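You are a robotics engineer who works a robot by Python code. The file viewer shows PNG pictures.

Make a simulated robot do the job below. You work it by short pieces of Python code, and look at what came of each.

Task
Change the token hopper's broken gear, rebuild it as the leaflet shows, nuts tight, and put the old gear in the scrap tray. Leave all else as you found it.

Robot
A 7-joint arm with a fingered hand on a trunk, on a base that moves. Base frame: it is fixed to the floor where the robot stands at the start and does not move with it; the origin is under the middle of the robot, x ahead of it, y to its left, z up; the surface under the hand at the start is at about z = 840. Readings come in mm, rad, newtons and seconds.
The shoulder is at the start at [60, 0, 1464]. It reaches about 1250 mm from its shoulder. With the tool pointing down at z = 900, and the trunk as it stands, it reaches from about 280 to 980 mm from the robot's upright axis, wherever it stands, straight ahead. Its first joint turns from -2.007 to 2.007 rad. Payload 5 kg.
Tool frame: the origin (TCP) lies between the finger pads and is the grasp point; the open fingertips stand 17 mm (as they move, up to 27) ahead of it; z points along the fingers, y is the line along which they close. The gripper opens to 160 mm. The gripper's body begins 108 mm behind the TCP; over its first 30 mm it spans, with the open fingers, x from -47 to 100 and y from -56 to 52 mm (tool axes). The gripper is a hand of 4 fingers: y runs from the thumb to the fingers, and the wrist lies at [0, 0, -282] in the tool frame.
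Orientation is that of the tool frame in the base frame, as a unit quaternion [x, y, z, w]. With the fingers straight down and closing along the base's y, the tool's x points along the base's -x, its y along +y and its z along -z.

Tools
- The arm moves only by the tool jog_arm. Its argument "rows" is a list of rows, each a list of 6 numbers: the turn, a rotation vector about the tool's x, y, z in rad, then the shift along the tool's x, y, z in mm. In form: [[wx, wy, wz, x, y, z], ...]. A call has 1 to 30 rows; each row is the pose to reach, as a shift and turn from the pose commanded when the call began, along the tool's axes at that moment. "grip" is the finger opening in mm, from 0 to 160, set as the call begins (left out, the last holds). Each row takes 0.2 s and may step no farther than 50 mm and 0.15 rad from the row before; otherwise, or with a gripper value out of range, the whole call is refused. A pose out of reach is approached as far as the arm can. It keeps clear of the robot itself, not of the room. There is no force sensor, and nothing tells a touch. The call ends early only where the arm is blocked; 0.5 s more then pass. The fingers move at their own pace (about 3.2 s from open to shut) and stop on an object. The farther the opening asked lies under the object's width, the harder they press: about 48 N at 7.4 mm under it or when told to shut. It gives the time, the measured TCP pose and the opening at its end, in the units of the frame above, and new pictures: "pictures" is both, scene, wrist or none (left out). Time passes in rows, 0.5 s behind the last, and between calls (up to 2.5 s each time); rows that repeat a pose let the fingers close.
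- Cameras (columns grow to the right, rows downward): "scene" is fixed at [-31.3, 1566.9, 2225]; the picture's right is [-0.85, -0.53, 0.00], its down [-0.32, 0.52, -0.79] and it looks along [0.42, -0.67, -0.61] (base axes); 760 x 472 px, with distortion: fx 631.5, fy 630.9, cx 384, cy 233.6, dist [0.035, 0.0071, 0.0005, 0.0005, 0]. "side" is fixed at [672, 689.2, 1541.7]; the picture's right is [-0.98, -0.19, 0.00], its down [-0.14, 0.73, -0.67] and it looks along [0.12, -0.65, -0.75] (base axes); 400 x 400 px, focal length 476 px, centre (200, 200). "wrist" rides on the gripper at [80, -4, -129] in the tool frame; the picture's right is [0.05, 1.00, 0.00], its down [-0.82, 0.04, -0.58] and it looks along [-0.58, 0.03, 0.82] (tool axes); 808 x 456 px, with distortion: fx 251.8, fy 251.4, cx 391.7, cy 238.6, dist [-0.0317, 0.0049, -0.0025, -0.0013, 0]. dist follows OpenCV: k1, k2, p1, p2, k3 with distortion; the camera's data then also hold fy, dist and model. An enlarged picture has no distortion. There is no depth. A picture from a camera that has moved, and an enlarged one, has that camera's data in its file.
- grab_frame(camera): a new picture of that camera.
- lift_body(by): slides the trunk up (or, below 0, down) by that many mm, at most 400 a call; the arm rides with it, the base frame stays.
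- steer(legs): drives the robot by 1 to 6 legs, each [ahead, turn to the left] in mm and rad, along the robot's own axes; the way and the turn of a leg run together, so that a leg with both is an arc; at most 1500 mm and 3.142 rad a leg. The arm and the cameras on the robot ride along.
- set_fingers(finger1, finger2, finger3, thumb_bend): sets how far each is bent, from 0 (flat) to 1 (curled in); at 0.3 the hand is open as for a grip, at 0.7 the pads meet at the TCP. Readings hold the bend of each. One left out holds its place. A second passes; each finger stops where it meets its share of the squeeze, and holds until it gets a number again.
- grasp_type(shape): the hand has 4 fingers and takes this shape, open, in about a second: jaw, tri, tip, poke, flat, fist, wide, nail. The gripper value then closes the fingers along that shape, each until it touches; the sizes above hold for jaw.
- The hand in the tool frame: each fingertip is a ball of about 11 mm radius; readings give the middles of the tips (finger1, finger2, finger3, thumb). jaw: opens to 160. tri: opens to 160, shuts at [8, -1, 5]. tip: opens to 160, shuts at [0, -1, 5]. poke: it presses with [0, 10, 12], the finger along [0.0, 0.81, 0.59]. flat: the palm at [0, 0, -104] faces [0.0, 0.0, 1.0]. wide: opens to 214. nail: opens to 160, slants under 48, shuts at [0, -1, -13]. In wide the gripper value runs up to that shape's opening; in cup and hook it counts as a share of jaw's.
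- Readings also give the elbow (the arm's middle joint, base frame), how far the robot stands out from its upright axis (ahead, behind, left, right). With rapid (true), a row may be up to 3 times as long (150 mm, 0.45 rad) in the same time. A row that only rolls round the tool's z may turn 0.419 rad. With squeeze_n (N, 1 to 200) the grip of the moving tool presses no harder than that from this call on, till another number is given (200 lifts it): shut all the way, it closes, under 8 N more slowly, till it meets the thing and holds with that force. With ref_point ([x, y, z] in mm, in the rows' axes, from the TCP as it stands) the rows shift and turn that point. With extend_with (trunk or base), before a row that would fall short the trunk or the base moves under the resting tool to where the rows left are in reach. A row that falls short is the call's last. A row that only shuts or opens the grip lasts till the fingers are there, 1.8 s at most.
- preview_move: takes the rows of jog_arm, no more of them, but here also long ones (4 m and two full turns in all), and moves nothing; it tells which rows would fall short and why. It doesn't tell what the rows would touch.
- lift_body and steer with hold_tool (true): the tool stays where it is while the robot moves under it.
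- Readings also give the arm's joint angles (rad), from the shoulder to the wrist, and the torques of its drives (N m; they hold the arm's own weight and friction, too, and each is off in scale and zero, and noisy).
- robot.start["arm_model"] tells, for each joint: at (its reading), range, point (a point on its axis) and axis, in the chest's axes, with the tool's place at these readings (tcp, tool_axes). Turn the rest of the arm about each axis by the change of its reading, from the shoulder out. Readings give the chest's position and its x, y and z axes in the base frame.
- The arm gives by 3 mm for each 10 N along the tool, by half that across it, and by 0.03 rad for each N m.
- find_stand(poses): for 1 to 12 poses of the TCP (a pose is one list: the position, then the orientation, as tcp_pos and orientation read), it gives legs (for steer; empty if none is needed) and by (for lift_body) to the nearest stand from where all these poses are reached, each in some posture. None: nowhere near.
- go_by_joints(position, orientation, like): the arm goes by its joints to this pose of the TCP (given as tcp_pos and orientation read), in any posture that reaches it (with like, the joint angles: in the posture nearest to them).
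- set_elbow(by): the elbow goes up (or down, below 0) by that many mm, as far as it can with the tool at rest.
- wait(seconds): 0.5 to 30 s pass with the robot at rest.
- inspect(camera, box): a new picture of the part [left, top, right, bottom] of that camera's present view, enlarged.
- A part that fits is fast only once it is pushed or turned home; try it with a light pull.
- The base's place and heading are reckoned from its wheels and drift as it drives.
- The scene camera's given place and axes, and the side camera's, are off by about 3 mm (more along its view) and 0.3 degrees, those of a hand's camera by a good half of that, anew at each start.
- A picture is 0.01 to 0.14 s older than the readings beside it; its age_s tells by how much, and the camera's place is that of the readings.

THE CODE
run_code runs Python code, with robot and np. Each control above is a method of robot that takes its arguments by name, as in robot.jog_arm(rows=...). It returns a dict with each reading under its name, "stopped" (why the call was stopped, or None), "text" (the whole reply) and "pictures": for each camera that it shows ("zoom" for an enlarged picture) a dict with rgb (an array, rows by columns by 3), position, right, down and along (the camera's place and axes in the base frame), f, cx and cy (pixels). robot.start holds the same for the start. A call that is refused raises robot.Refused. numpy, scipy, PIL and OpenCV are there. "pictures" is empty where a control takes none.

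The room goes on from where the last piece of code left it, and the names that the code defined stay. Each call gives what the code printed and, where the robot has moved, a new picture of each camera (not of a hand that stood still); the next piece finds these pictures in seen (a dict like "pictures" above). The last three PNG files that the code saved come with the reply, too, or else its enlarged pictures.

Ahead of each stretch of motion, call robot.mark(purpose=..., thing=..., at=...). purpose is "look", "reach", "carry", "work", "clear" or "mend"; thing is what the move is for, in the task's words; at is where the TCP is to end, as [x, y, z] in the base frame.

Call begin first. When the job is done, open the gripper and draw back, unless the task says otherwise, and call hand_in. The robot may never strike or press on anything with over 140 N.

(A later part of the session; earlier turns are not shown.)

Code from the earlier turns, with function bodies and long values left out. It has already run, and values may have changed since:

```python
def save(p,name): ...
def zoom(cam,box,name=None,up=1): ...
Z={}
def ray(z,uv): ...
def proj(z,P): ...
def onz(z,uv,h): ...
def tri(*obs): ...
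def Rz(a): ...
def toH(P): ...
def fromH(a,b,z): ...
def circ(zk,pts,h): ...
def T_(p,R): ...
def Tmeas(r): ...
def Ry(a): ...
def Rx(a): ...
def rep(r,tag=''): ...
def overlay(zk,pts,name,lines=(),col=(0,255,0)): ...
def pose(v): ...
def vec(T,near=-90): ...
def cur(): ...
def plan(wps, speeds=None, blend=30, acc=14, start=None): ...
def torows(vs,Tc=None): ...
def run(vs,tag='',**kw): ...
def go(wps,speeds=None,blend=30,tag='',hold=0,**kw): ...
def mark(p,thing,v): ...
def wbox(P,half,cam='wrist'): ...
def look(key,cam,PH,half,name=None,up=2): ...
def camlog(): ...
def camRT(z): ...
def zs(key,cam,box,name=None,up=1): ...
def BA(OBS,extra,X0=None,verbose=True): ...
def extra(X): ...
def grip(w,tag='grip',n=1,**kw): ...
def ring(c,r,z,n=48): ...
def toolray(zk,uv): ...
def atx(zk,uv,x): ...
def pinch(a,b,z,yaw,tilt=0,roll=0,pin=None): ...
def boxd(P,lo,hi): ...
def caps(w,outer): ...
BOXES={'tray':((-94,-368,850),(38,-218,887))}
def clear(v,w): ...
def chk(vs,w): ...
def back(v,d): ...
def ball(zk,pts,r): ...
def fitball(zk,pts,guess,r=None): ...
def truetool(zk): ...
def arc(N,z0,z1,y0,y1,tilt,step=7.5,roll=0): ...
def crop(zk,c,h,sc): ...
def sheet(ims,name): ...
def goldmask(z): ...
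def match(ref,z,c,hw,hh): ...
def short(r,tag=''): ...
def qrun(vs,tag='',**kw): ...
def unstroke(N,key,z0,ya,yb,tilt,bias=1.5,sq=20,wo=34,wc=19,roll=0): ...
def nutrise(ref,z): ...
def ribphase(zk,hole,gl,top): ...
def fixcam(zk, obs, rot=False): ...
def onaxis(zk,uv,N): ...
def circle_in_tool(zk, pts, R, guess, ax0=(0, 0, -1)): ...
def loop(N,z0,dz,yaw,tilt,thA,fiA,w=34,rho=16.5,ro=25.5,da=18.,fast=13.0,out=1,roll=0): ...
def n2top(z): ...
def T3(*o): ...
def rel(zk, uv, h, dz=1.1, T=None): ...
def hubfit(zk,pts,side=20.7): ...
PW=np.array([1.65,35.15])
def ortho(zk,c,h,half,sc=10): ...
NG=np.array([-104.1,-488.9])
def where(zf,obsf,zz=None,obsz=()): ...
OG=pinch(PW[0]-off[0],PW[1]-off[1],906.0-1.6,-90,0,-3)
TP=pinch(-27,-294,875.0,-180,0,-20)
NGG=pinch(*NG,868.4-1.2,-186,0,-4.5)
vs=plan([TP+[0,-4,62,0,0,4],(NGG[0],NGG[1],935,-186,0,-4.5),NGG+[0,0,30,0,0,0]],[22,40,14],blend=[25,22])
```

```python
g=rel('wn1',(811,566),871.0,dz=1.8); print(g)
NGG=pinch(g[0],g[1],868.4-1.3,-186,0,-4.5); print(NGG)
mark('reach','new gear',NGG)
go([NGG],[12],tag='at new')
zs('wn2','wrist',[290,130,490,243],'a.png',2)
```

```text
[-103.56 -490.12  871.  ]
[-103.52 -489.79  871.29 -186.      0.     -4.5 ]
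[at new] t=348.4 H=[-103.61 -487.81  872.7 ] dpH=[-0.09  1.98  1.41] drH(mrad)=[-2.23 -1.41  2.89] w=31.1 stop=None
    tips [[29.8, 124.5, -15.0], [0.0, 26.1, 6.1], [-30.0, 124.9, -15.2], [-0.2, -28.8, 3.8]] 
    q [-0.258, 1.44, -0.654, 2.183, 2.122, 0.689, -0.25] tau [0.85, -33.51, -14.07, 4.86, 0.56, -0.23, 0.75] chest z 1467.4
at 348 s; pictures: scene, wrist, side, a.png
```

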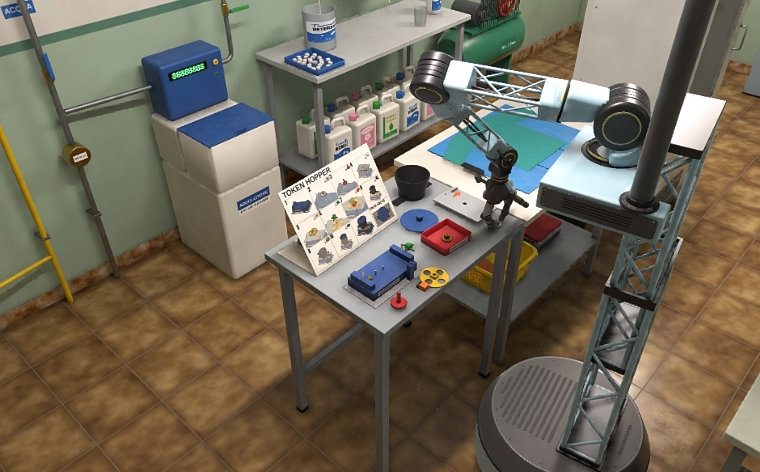

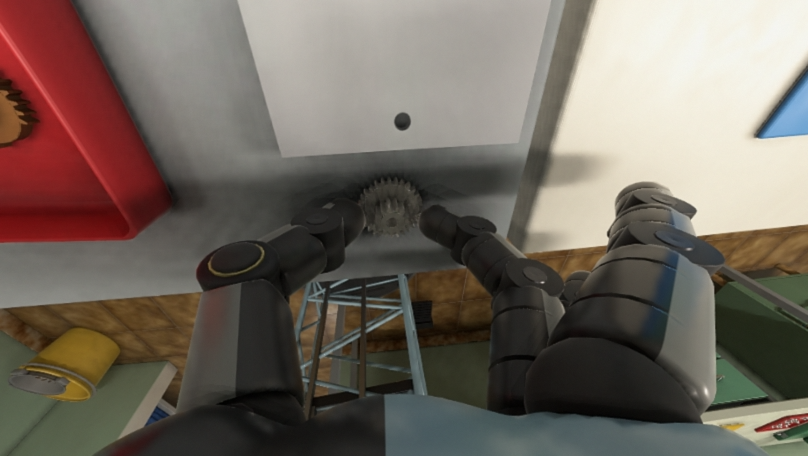

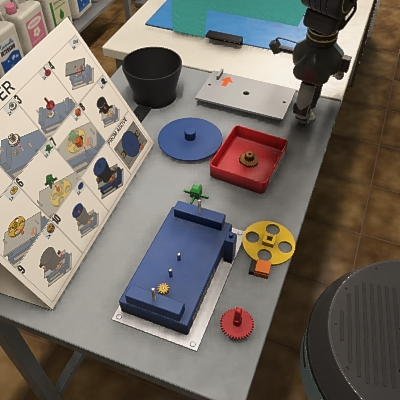

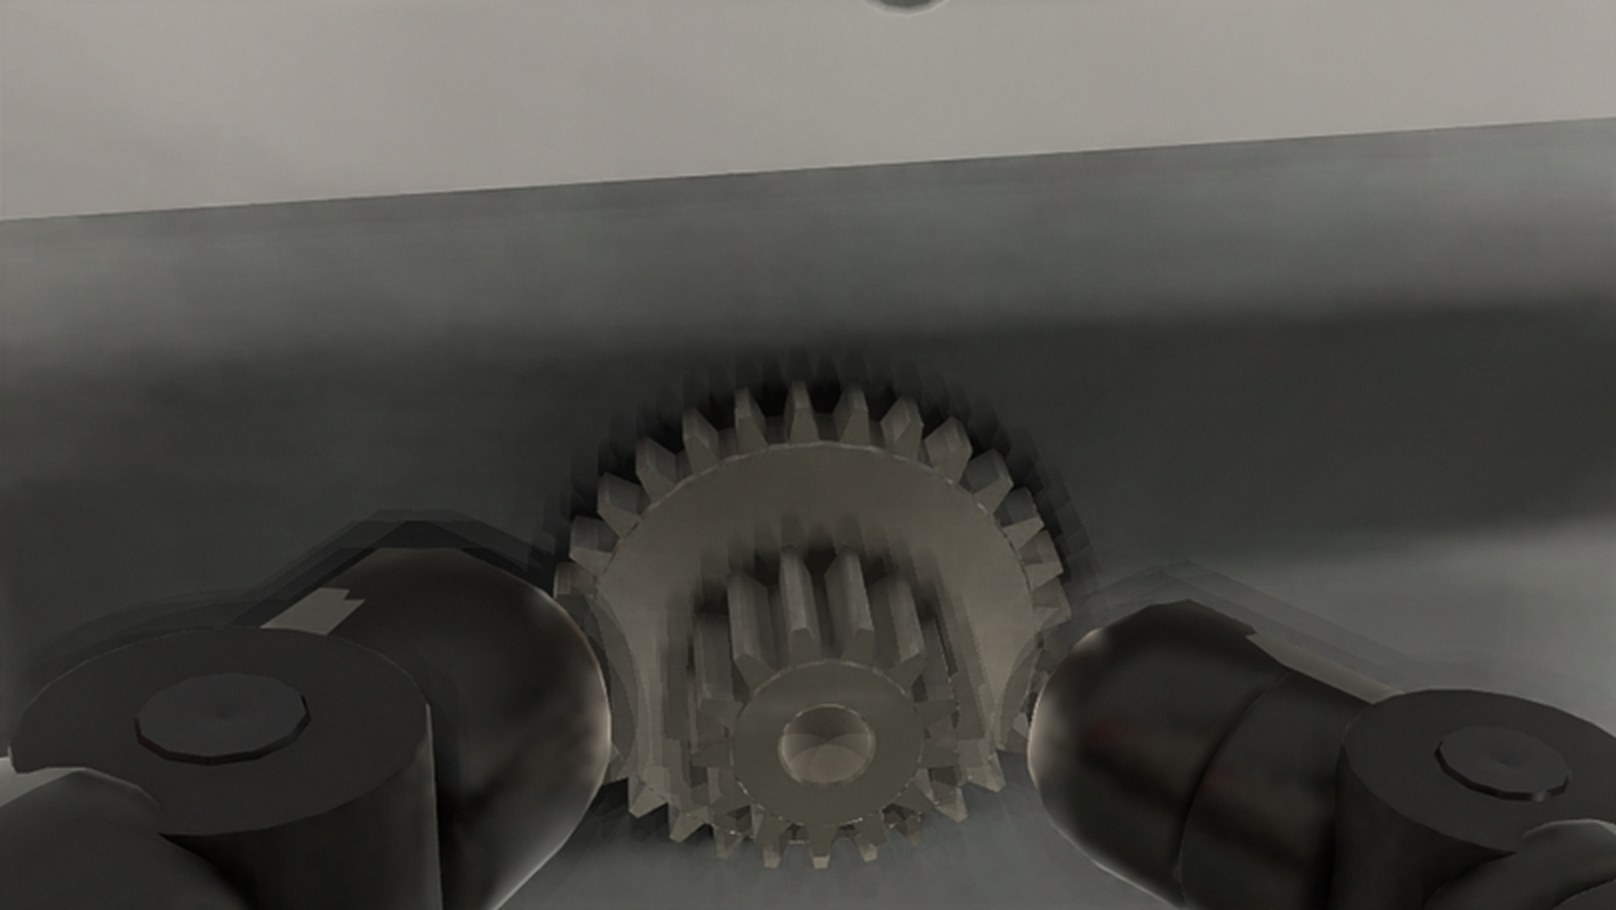

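```python
NGG=NGG+[0,0,-0.7,0,0,0]
go([NGG],[2],tag='pinch new',grip=6,squeeze_n=14,hold=4)
zs('wn3','wrist',[290,130,490,243],'a.png',2)
mark('carry','new gear',OG)
go([NGG+[0,0,25,0,0,0]],[10],tag='new up')
zs('wn4','wrist',[290,130,490,243],'b.png',2)
```

```text
[pinch new] t=350.5 H=[-104.06 -488.1   872.6 ] dpH=[-0.54  1.69  2.01] drH(mrad)=[-2.23 -1.41  2.89] w=12.9 stop=None
    tips [[30.3, 97.9, 2.7], [0.9, 16.4, 6.8], [-29.8, 101.2, 1.7], [0.1, -16.2, 2.9]] 
    q [-0.258, 1.44, -0.654, 2.183, 2.124, 0.693, -0.251] tau [1.54, -33.5, -13.34, 4.06, 0.46, -0.21, 0.76] chest z 1467.4
[new up] t=351.5 H=[-103.6  -491.06  897.6 ] dpH=[-0.08 -1.27  2.01] drH(mrad)=[-4.14 -3.49  2.98] w=12.8 stop=None
    tips [[29.9, 95.0, 4.6], [0.9, 16.4, 6.8], [-30.2, 94.3, 3.8], [0.1, -16.2, 2.9]] 
    q [-0.26, 1.391, -0.674, 2.218, 2.086, 0.688, -0.246] tau [1.9, -33.89, -14.24, 3.76, 0.45, -0.33, 0.79] chest z 1467.4
at 352 s; pictures: scene, wrist, side, a.png, b.png
```

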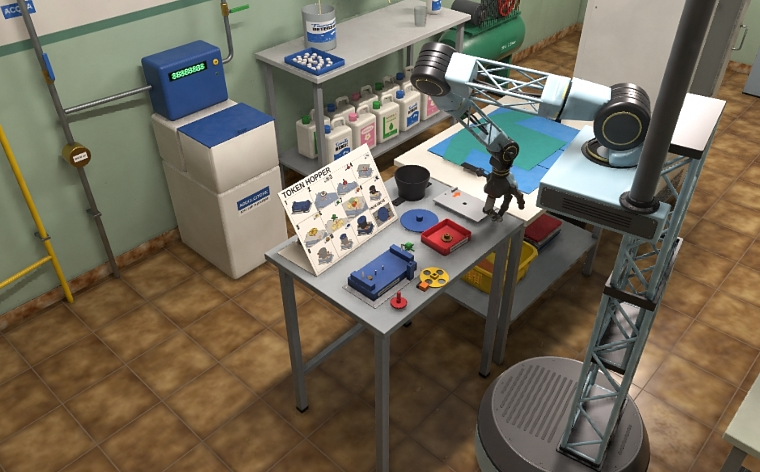

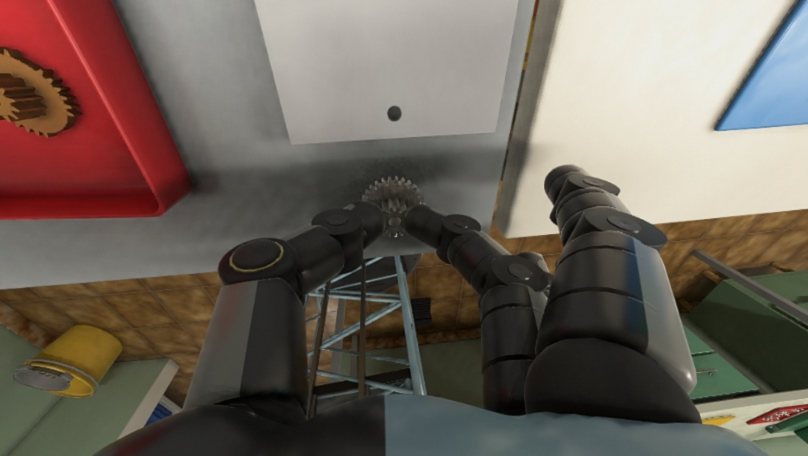

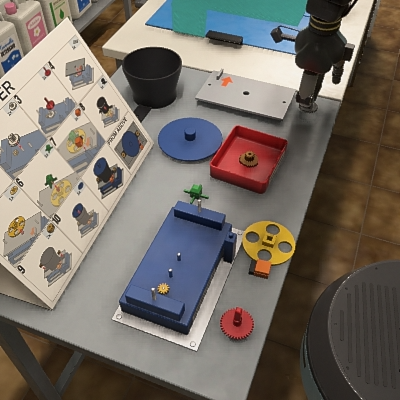

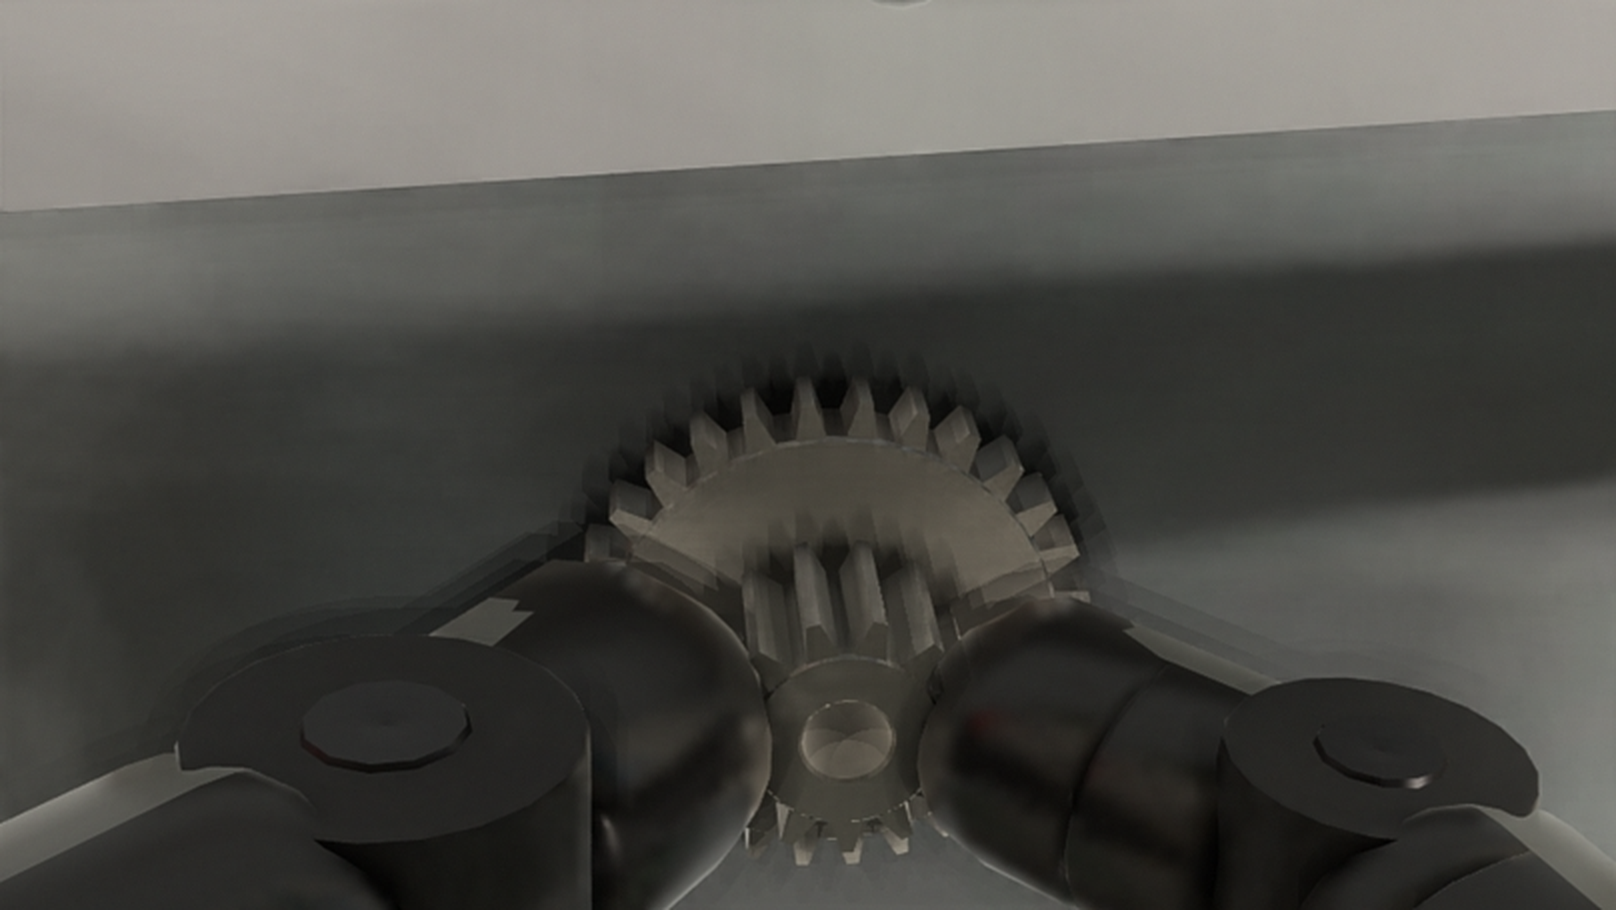

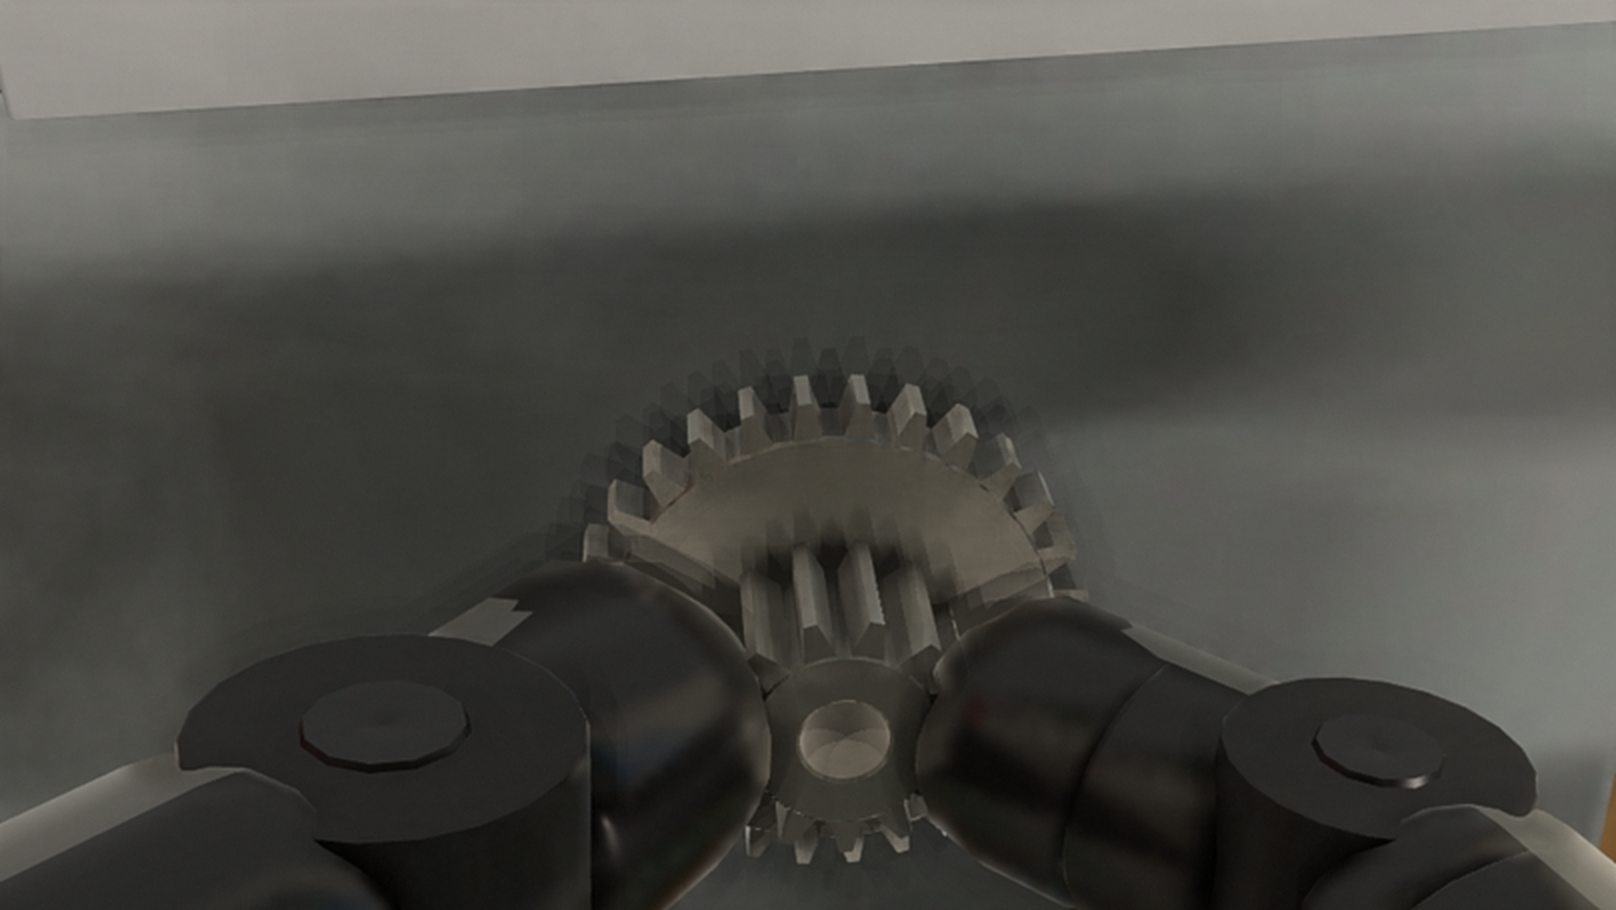

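```python
def toolpt(zk,uv,z):
    o,d=toolray(zk,uv); return o+d*(z-o[2])/d[2]
gt=toolpt('wn4',(845,739),2.2); print('gear top in tool',gt)
IN=pinch(PW[0]-0.6,PW[1],908.8-0.9,-90,0,-4.5,pin=gt); print(IN)
mark('carry','new gear',IN)
vs=plan([(-95,-470,960,-180,0,-4.5),(IN[0],IN[1]-10,978,-90,0,-4.5),IN+[0,0,25,0,0,0]],[25,34,12],blend=[30,22],acc=10)
chk(vs,13); print(np.round(np.array(vs)[-9:],1))
run(vs,'new over pin')
zs('wi1','wrist',[290,130,490,243],'a.png',2)
zs('wi1f','wrist',[0,0,808,456],'b.png',2)
look('ci1','scene',(0,35,912),12,'c.png',2)
```

```text
gear top in tool [1.22 1.59 2.2 ]
[ -0.71  33.93 909.97 -90.     0.    -4.5 ]
23 rows; clearance bowl,deck,orange,rib,leaflet,table,boxes [1009.    31.4   31.6 1009.    85.    37.1   20.9] [ 0 22 15  0 22  0 15]
[[ -25.9 -108.1  973.2 -114.     0.    -4.5]
 [ -19.9  -76.8  974.3 -108.4    0.    -4.5]
 [ -14.   -45.5  975.5 -102.7    0.    -4.5]
 [  -8.   -14.2  976.6  -97.     0.    -4.5]
 [  -2.9   12.7  976.2  -92.1    0.    -4.5]
 [  -0.9   26.2  964.2  -90.2    0.    -4.5]
 [  -0.7   29.8  952.7  -90.     0.    -4.5]
 [  -0.7   32.4  941.4  -90.     0.    -4.5]
 [  -0.7   33.9  935.   -90.     0.    -4.5]]
[new over pin] t=356.6 H=[ -1.35  33.85 936.  ] dpH=[-0.64 -0.07  1.03] drH(mrad)=[ 2.08 -3.66 -1.13] w=12.8 stop=None
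    tips [[29.9, 95.0, 4.6], [0.9, 16.4, 6.8], [-30.2, 94.3, 3.8], [0.1, -16.2, 2.9]] 
    q [-0.995, 1.262, -0.62, 1.794, 1.41, 0.525, -0.391] tau [1.84, -41.85, -14.12, -3.42, 0.53, -0.42, 0.75] chest z 1474.3
at 357 s; pictures: scene, wrist, side, a.png, b.png, c.png
```

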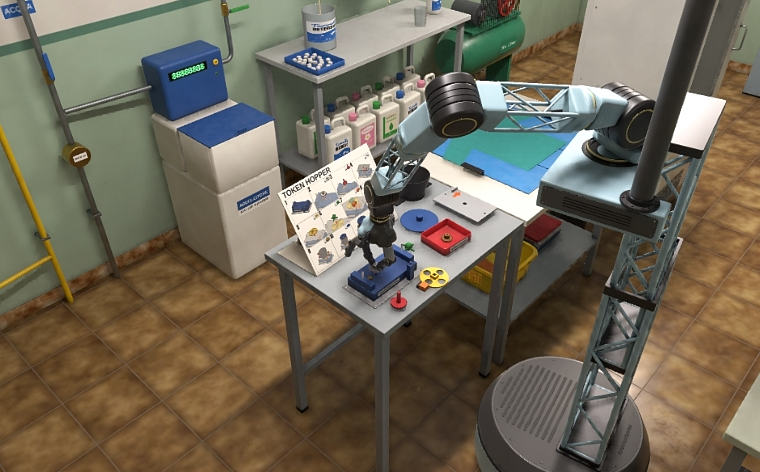

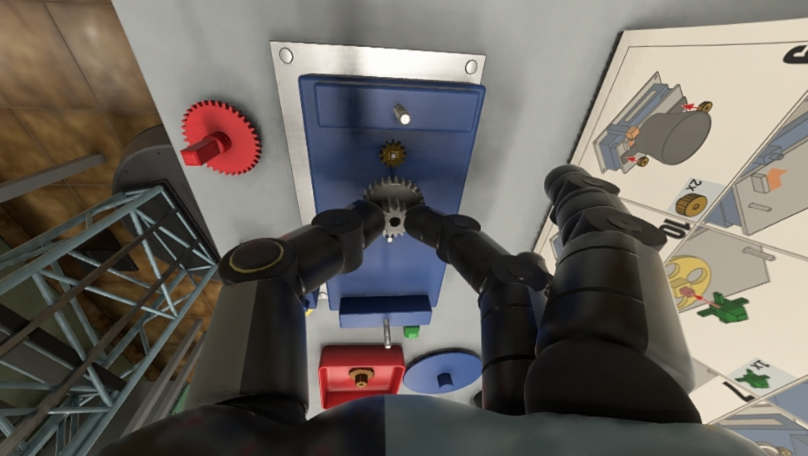

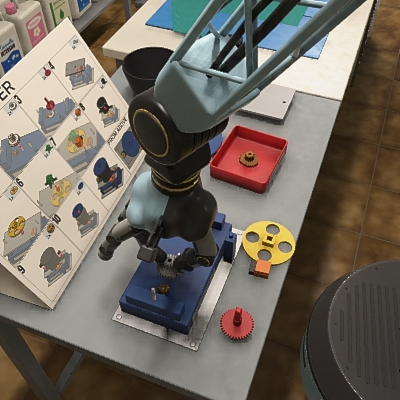

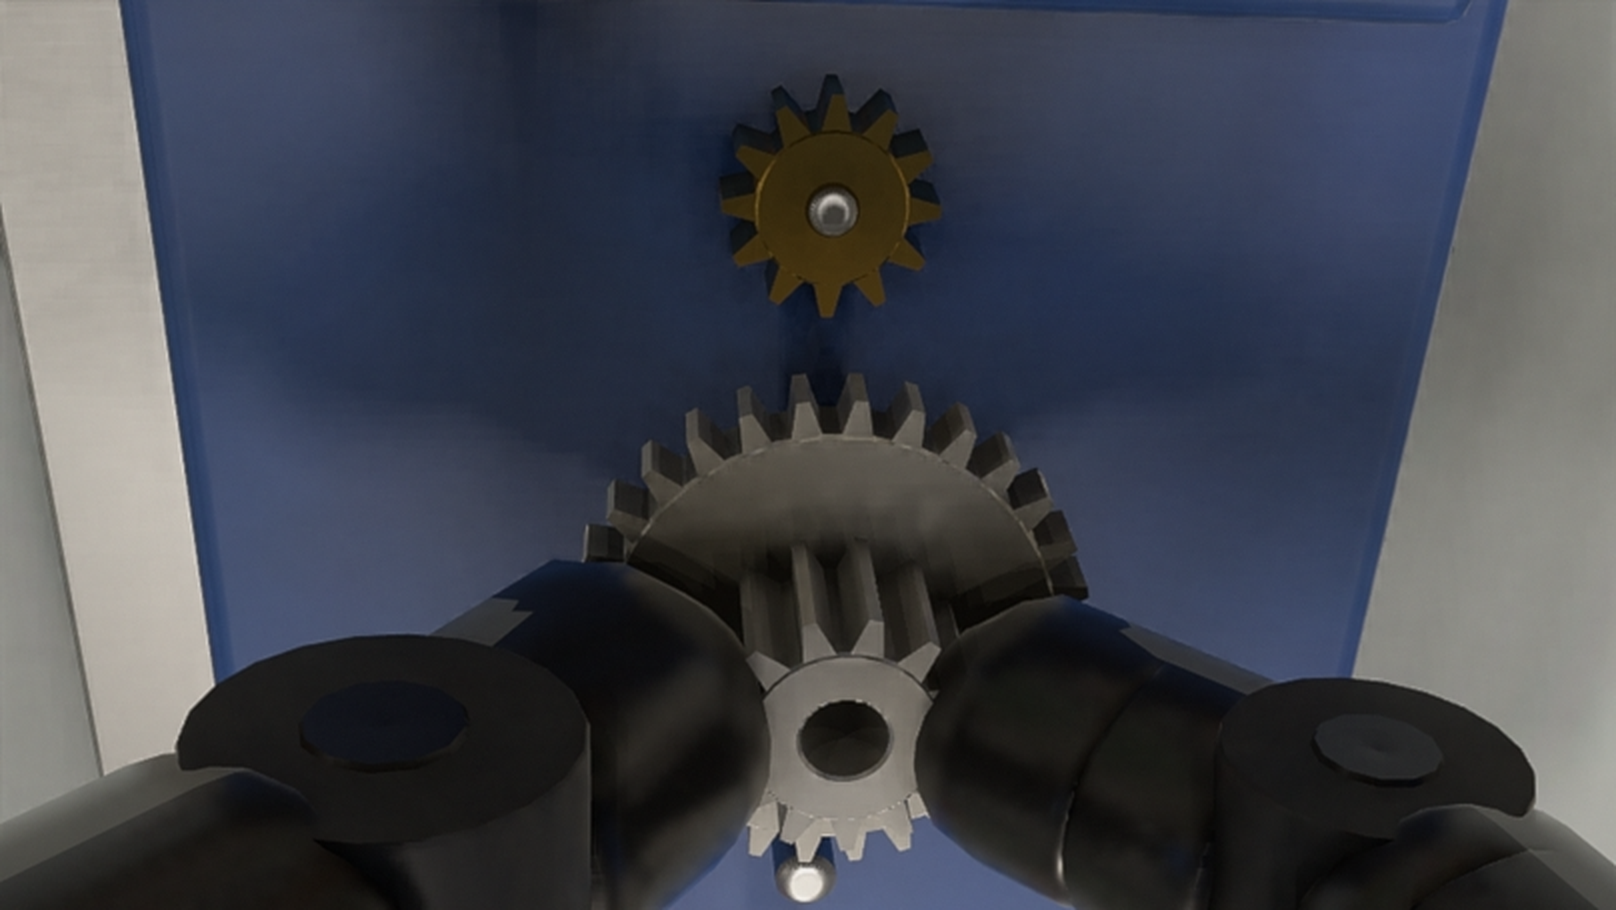

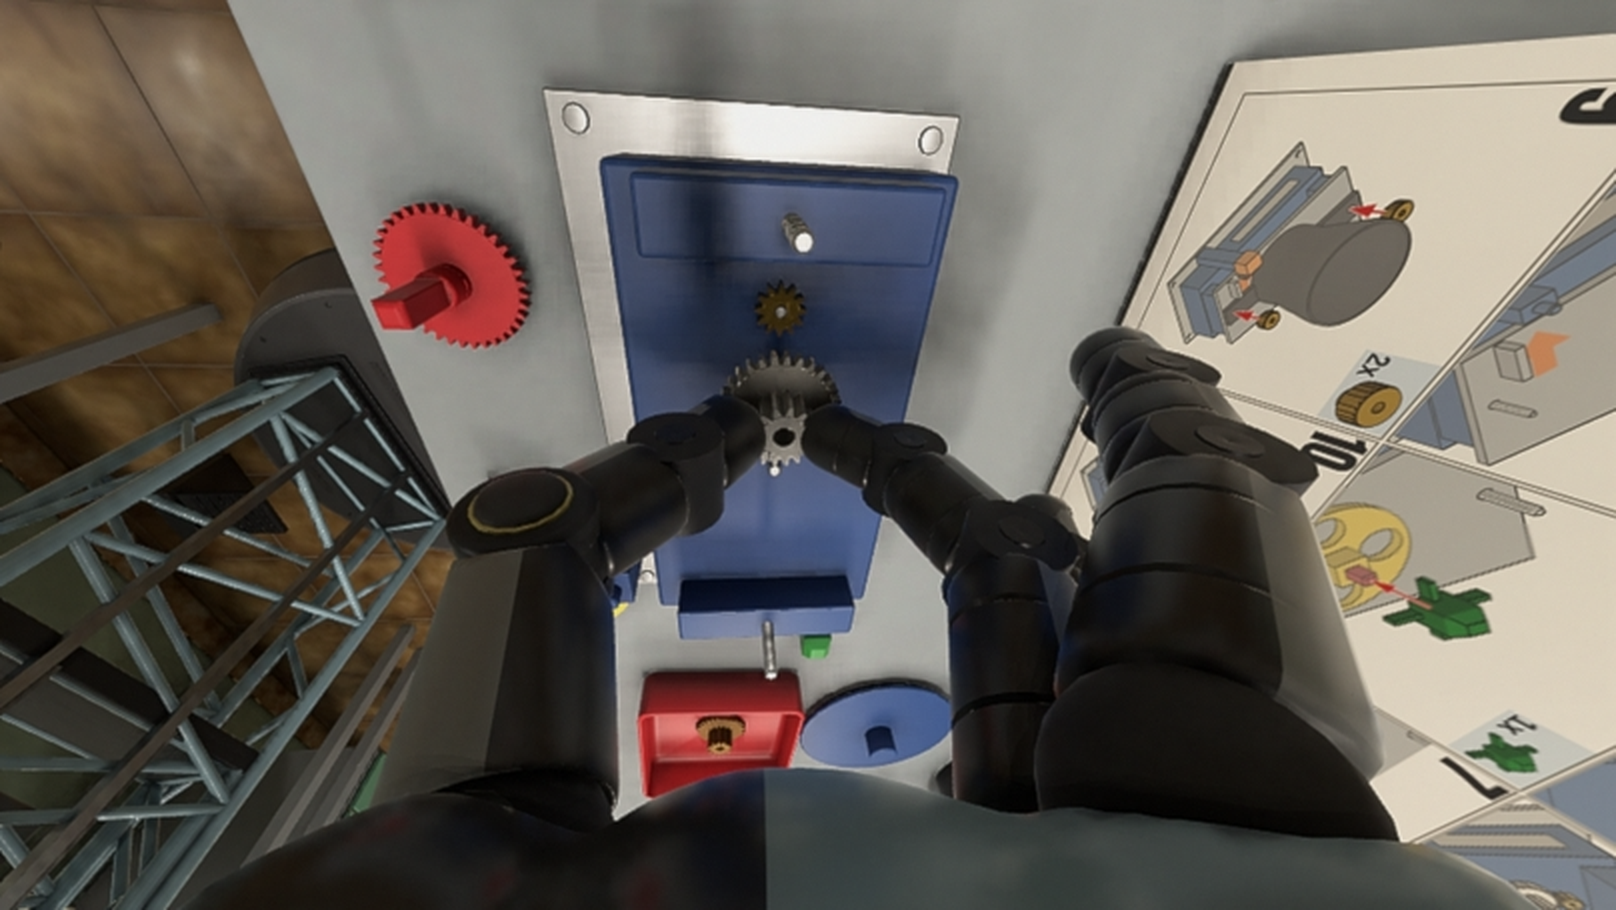

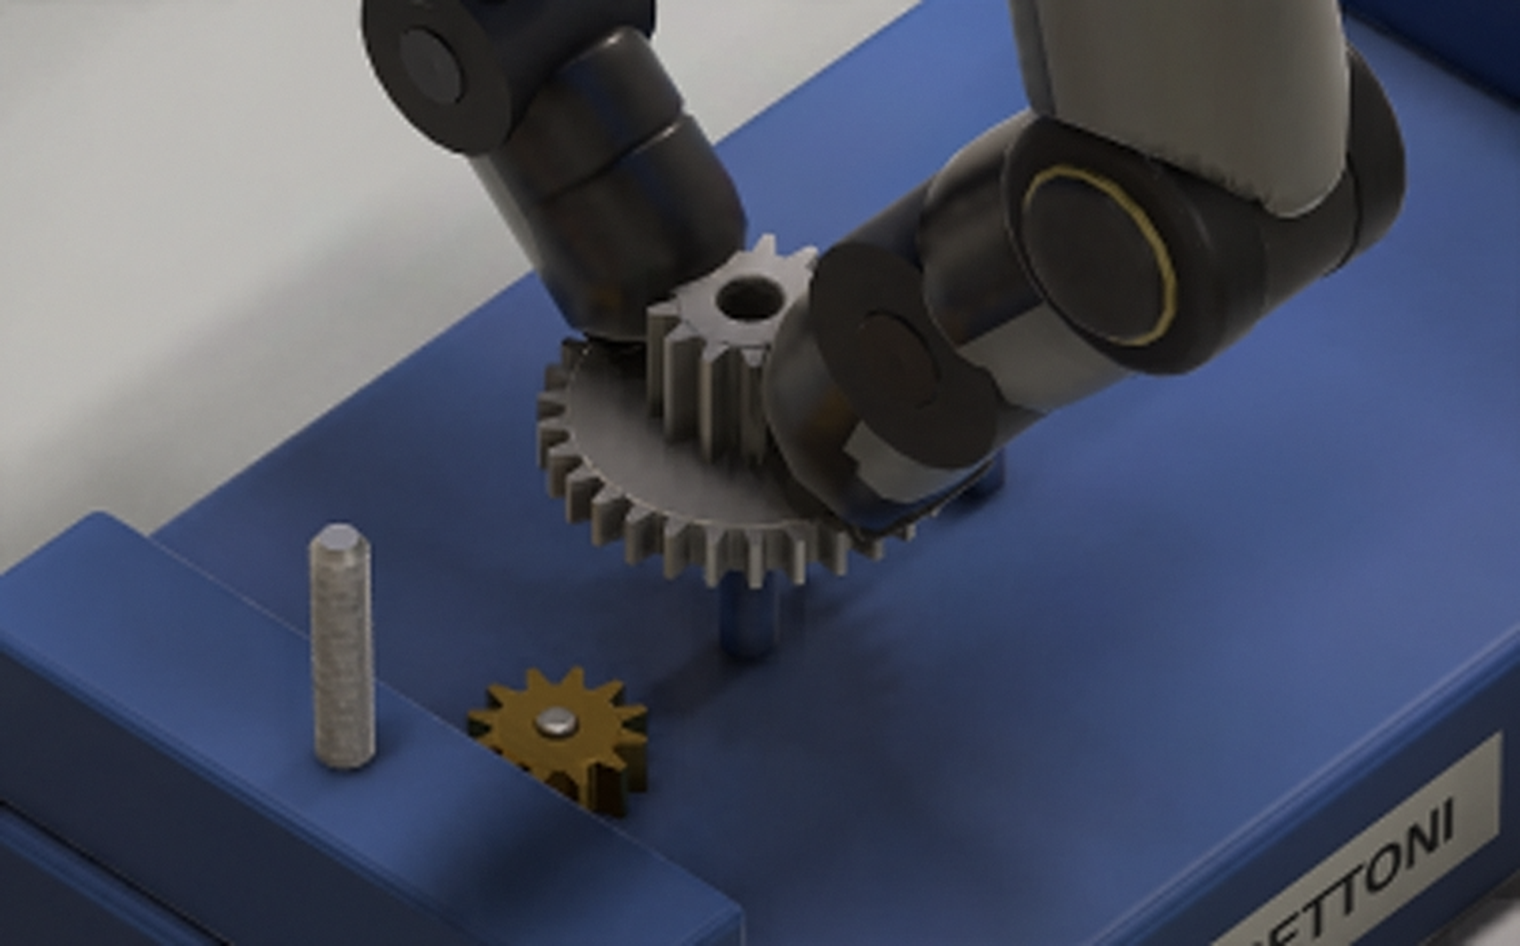

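```python
off=where('wi1f',[('s1',(803,241)),('s2',(770,674)),('scrA',(930,140)),('scrB',(575,118))],'wi1',[('pb',(833,213)),('pc',(805,882))])
print('top',T3(('wi1',(844,739)),('ci1',(750,299))))
print('stud check',T3(('wi1f',(803,241)),('ci1',(340,539))),'brass',T3(('wi1',(833,213)),('ci1',(556,719))))
look('si1','side',(0,35,915),33.4,'a.png',3)
h=T3(('wi1',(844,739)),('ci1',(750,299)))[0][2]
print('wheel root, wrist',circ('wi1',[(640,540),(690,484),(740,454),(790,438),(840,434),(890,441),(940,462),(985,490),(1020,528),(1048,580)],h-15))
print('wheel root, scene',circ('ci1',[(578,365),(568,410),(580,450),(620,487),(680,514),(745,525),(790,523)],h-15))
```

```text
true [ -1.    33.84 936.71 -89.99   0.1   -4.83] off [-0.29 -0.08  1.74  0.01  0.1  -0.33] res px 1.8
top (array([  0.7,  35.2, 934.7]), np.float64(0.1))
stud check (array([  1.4,  93.3, 939.7]), np.float64(0.1)) brass (array([  1.8,  63. , 896.3]), np.float64(0.0))
wheel root, wrist (array([ 0.93, 34.93]), np.float64(18.216597911461808))
wheel root, scene (array([ 1.61, 33.61]), np.float64(18.921166936319995))
at 357 s; pictures: a.png
```

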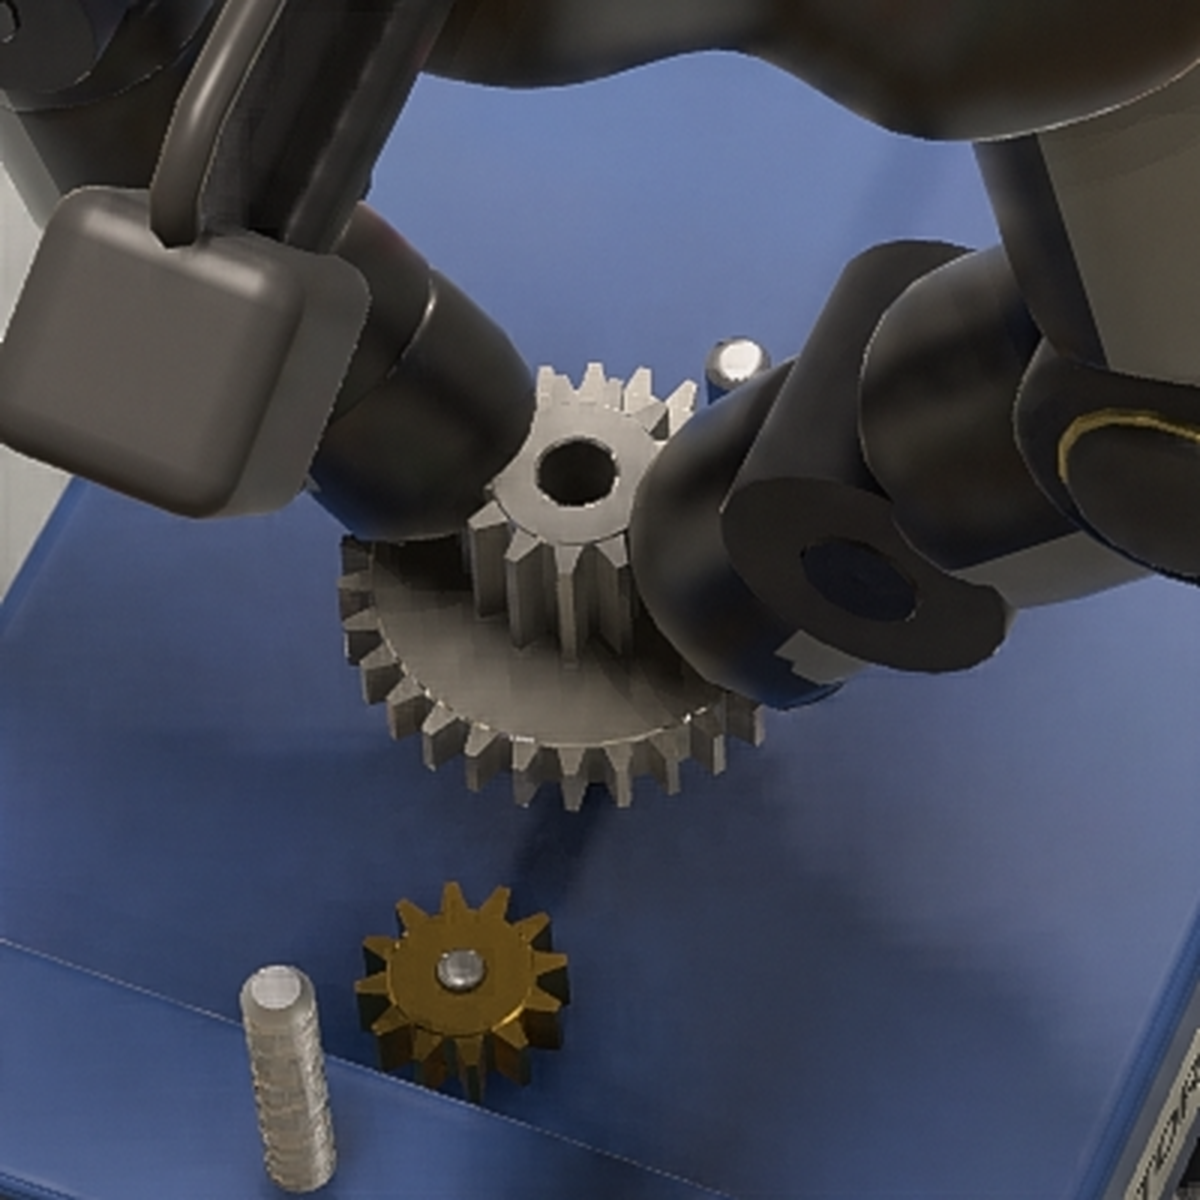

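```python
IN=IN+[0.5,0.3,0,0,0,0]
go([IN+[0,0,20.5,0,0,0],IN+[0,0,15,0,0,0]],[4,3],blend=1,tag='enter')
zs('wi2','wrist',[290,130,490,243],'a.png',2)
look('ci2','scene',(0,35,912),12,'c.png',2)
print(match(Z['wi1'],Z['wi2'],(422,370),30,30),match(Z['wi1'],Z['wi2'],(415,212),50,20))
```

```text
[enter] t=357.4 H=[  0.36  33.46 925.2 ] dpH=[ 0.57 -0.76  0.23] drH(mrad)=[ 0.61 -2.44 -2.73] w=12.8 stop=None
    tips [[29.9, 95.0, 4.6], [0.9, 16.4, 6.8], [-30.2, 94.3, 3.8], [0.1, -16.2, 2.9]] 
    q [-0.984, 1.278, -0.607, 1.782, 1.419, 0.517, -0.396] tau [1.59, -42.28, -13.94, -3.8, 0.63, -0.39, 0.7] chest z 1474.3
(array([0., 0.]), 0.9993467330932617) (array([0., 0.]), 0.978771448135376)
at 357 s; pictures: scene, wrist, side, a.png, c.png
```

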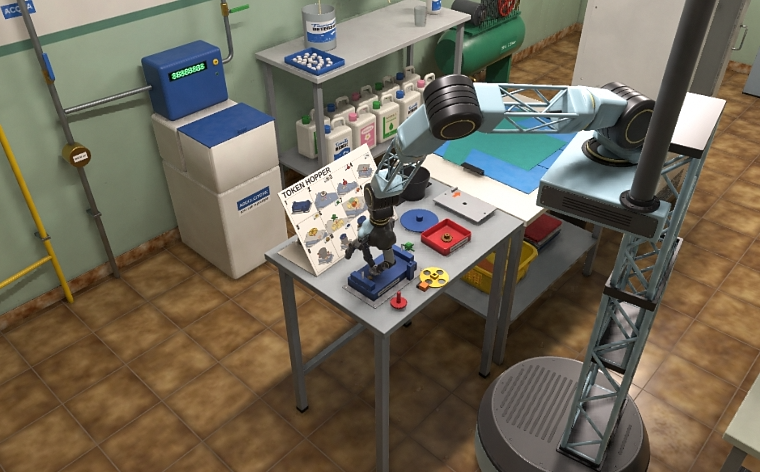

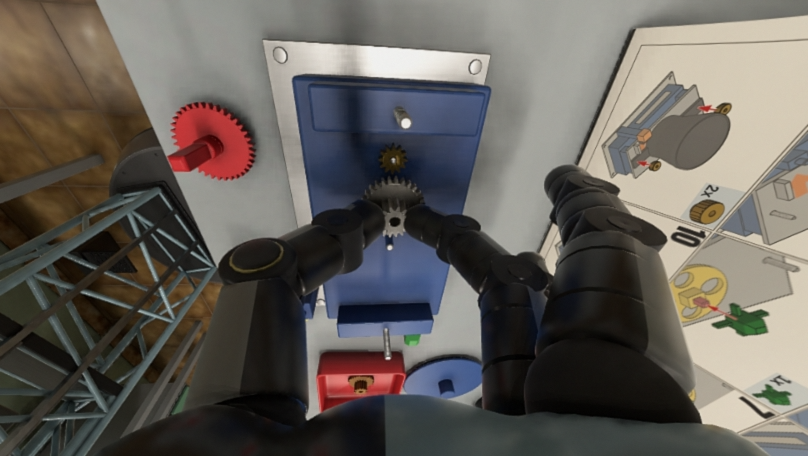

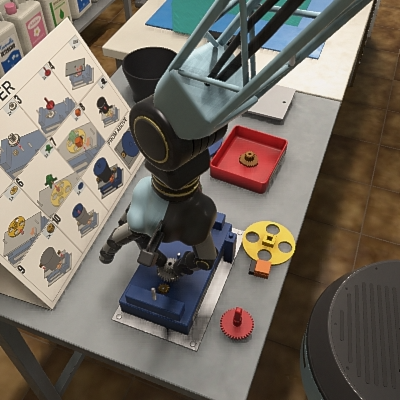

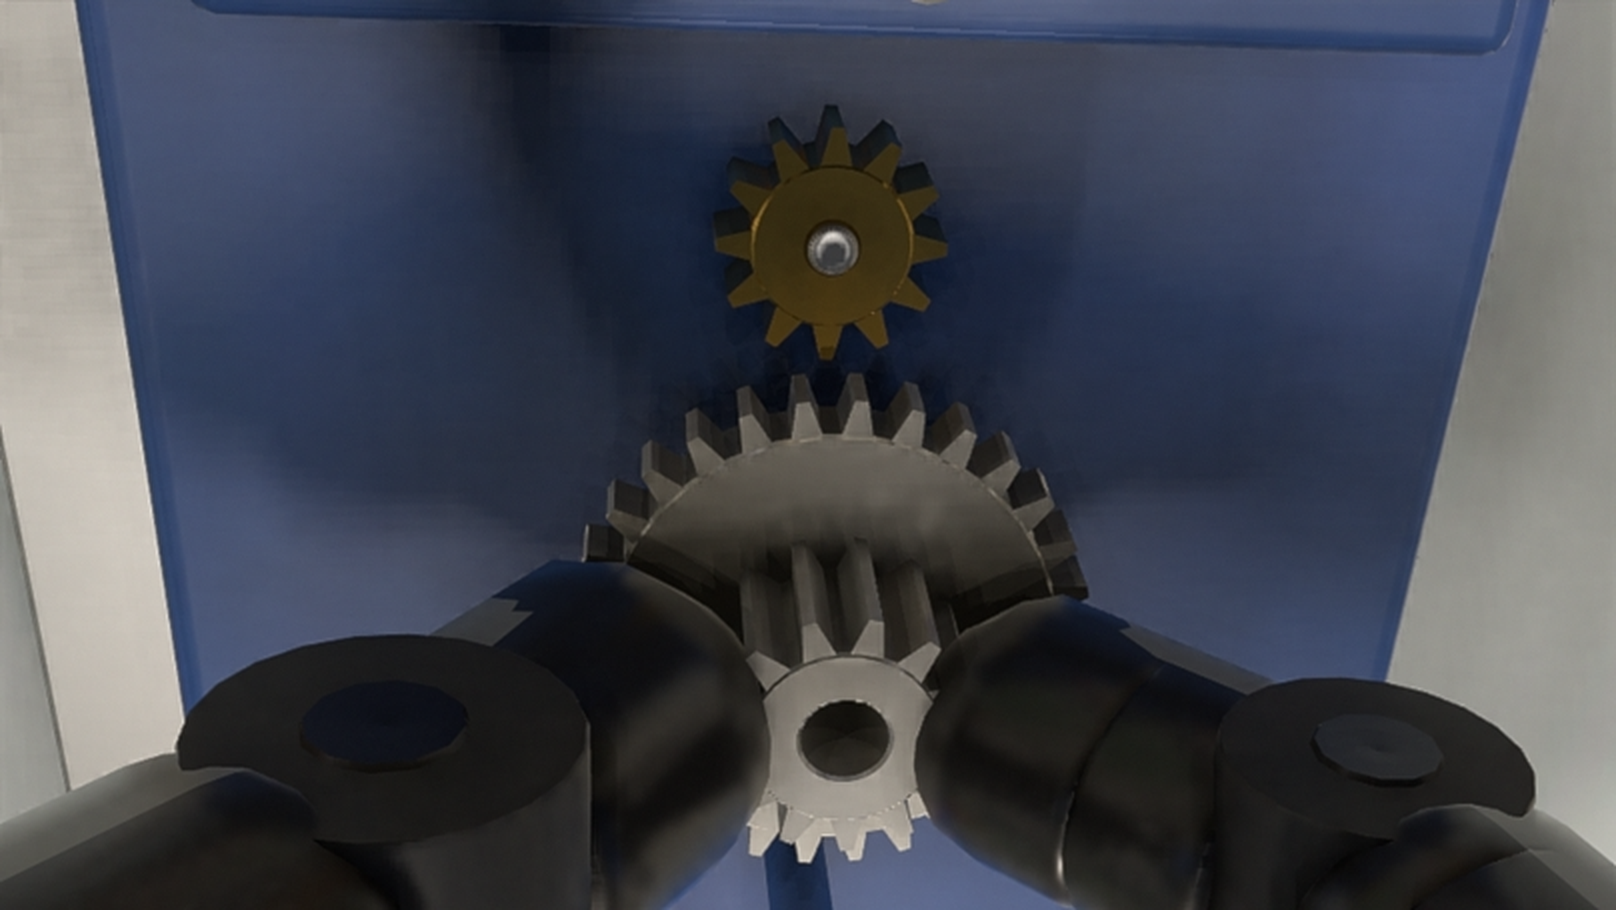

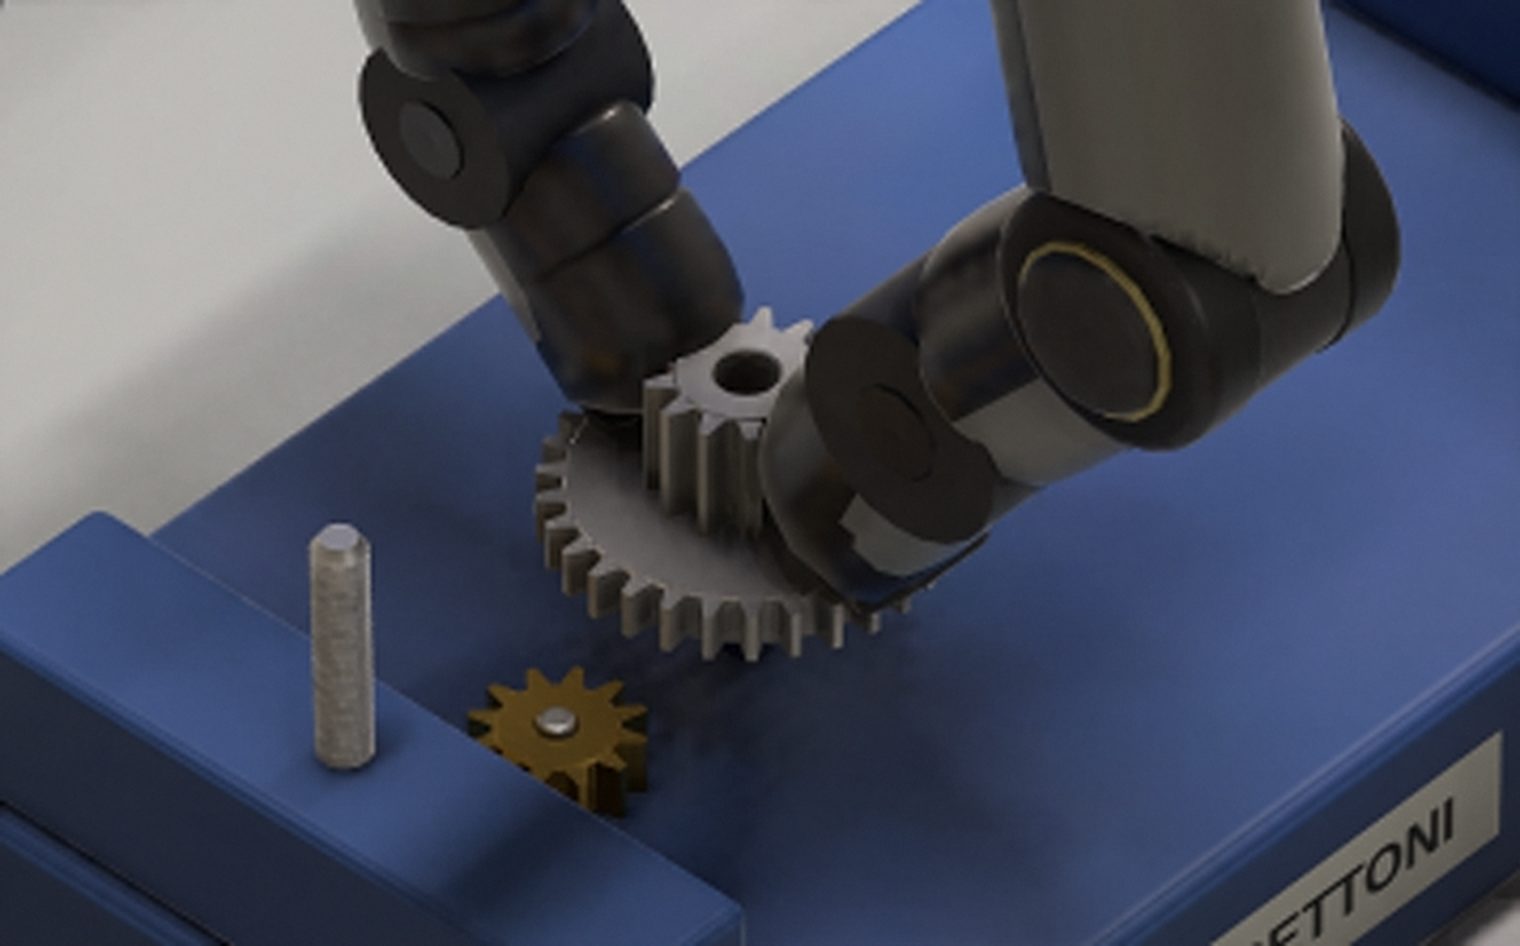

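```python
print(toH(onaxis('ci2',(747,373),PW)*0+fromH(*onaxis('ci2',(747,373),PW))))
go([IN+[0,0,-1.3,0,0,0]],[5],tag='new seated')
zs('wi3','wrist',[290,130,490,243],'a.png',2)
look('ci3','scene',(0,35,912),12,'c.png',2)
print(match(Z['wi1'],Z['wi3'],(422,370),30,30),match(Z['wi1'],Z['wi3'],(415,212),50,20))
```

```text
[  1.53  35.04 924.34]
[new seated] t=358.5 H=[  1.19  32.81 909.8 ] dpH=[ 1.4  -1.42  1.13] drH(mrad)=[ 2.15 -3.72 -2.67] w=12.7 stop=None
    tips [[29.9, 95.0, 4.6], [0.9, 16.4, 6.8], [-30.2, 94.3, 3.8], [0.1, -16.2, 2.9]] 
    q [-0.97, 1.3, -0.59, 1.761, 1.429, 0.503, -0.403] tau [1.88, -42.55, -14.04, -4.49, 0.81, -0.62, 0.69] chest z 1474.3
(array([-216.,   -9.]), 0.6349823474884033) (array([-2.,  1.]), 0.8267922401428223)
at 359 s; pictures: scene, wrist, side, a.png, c.png
```

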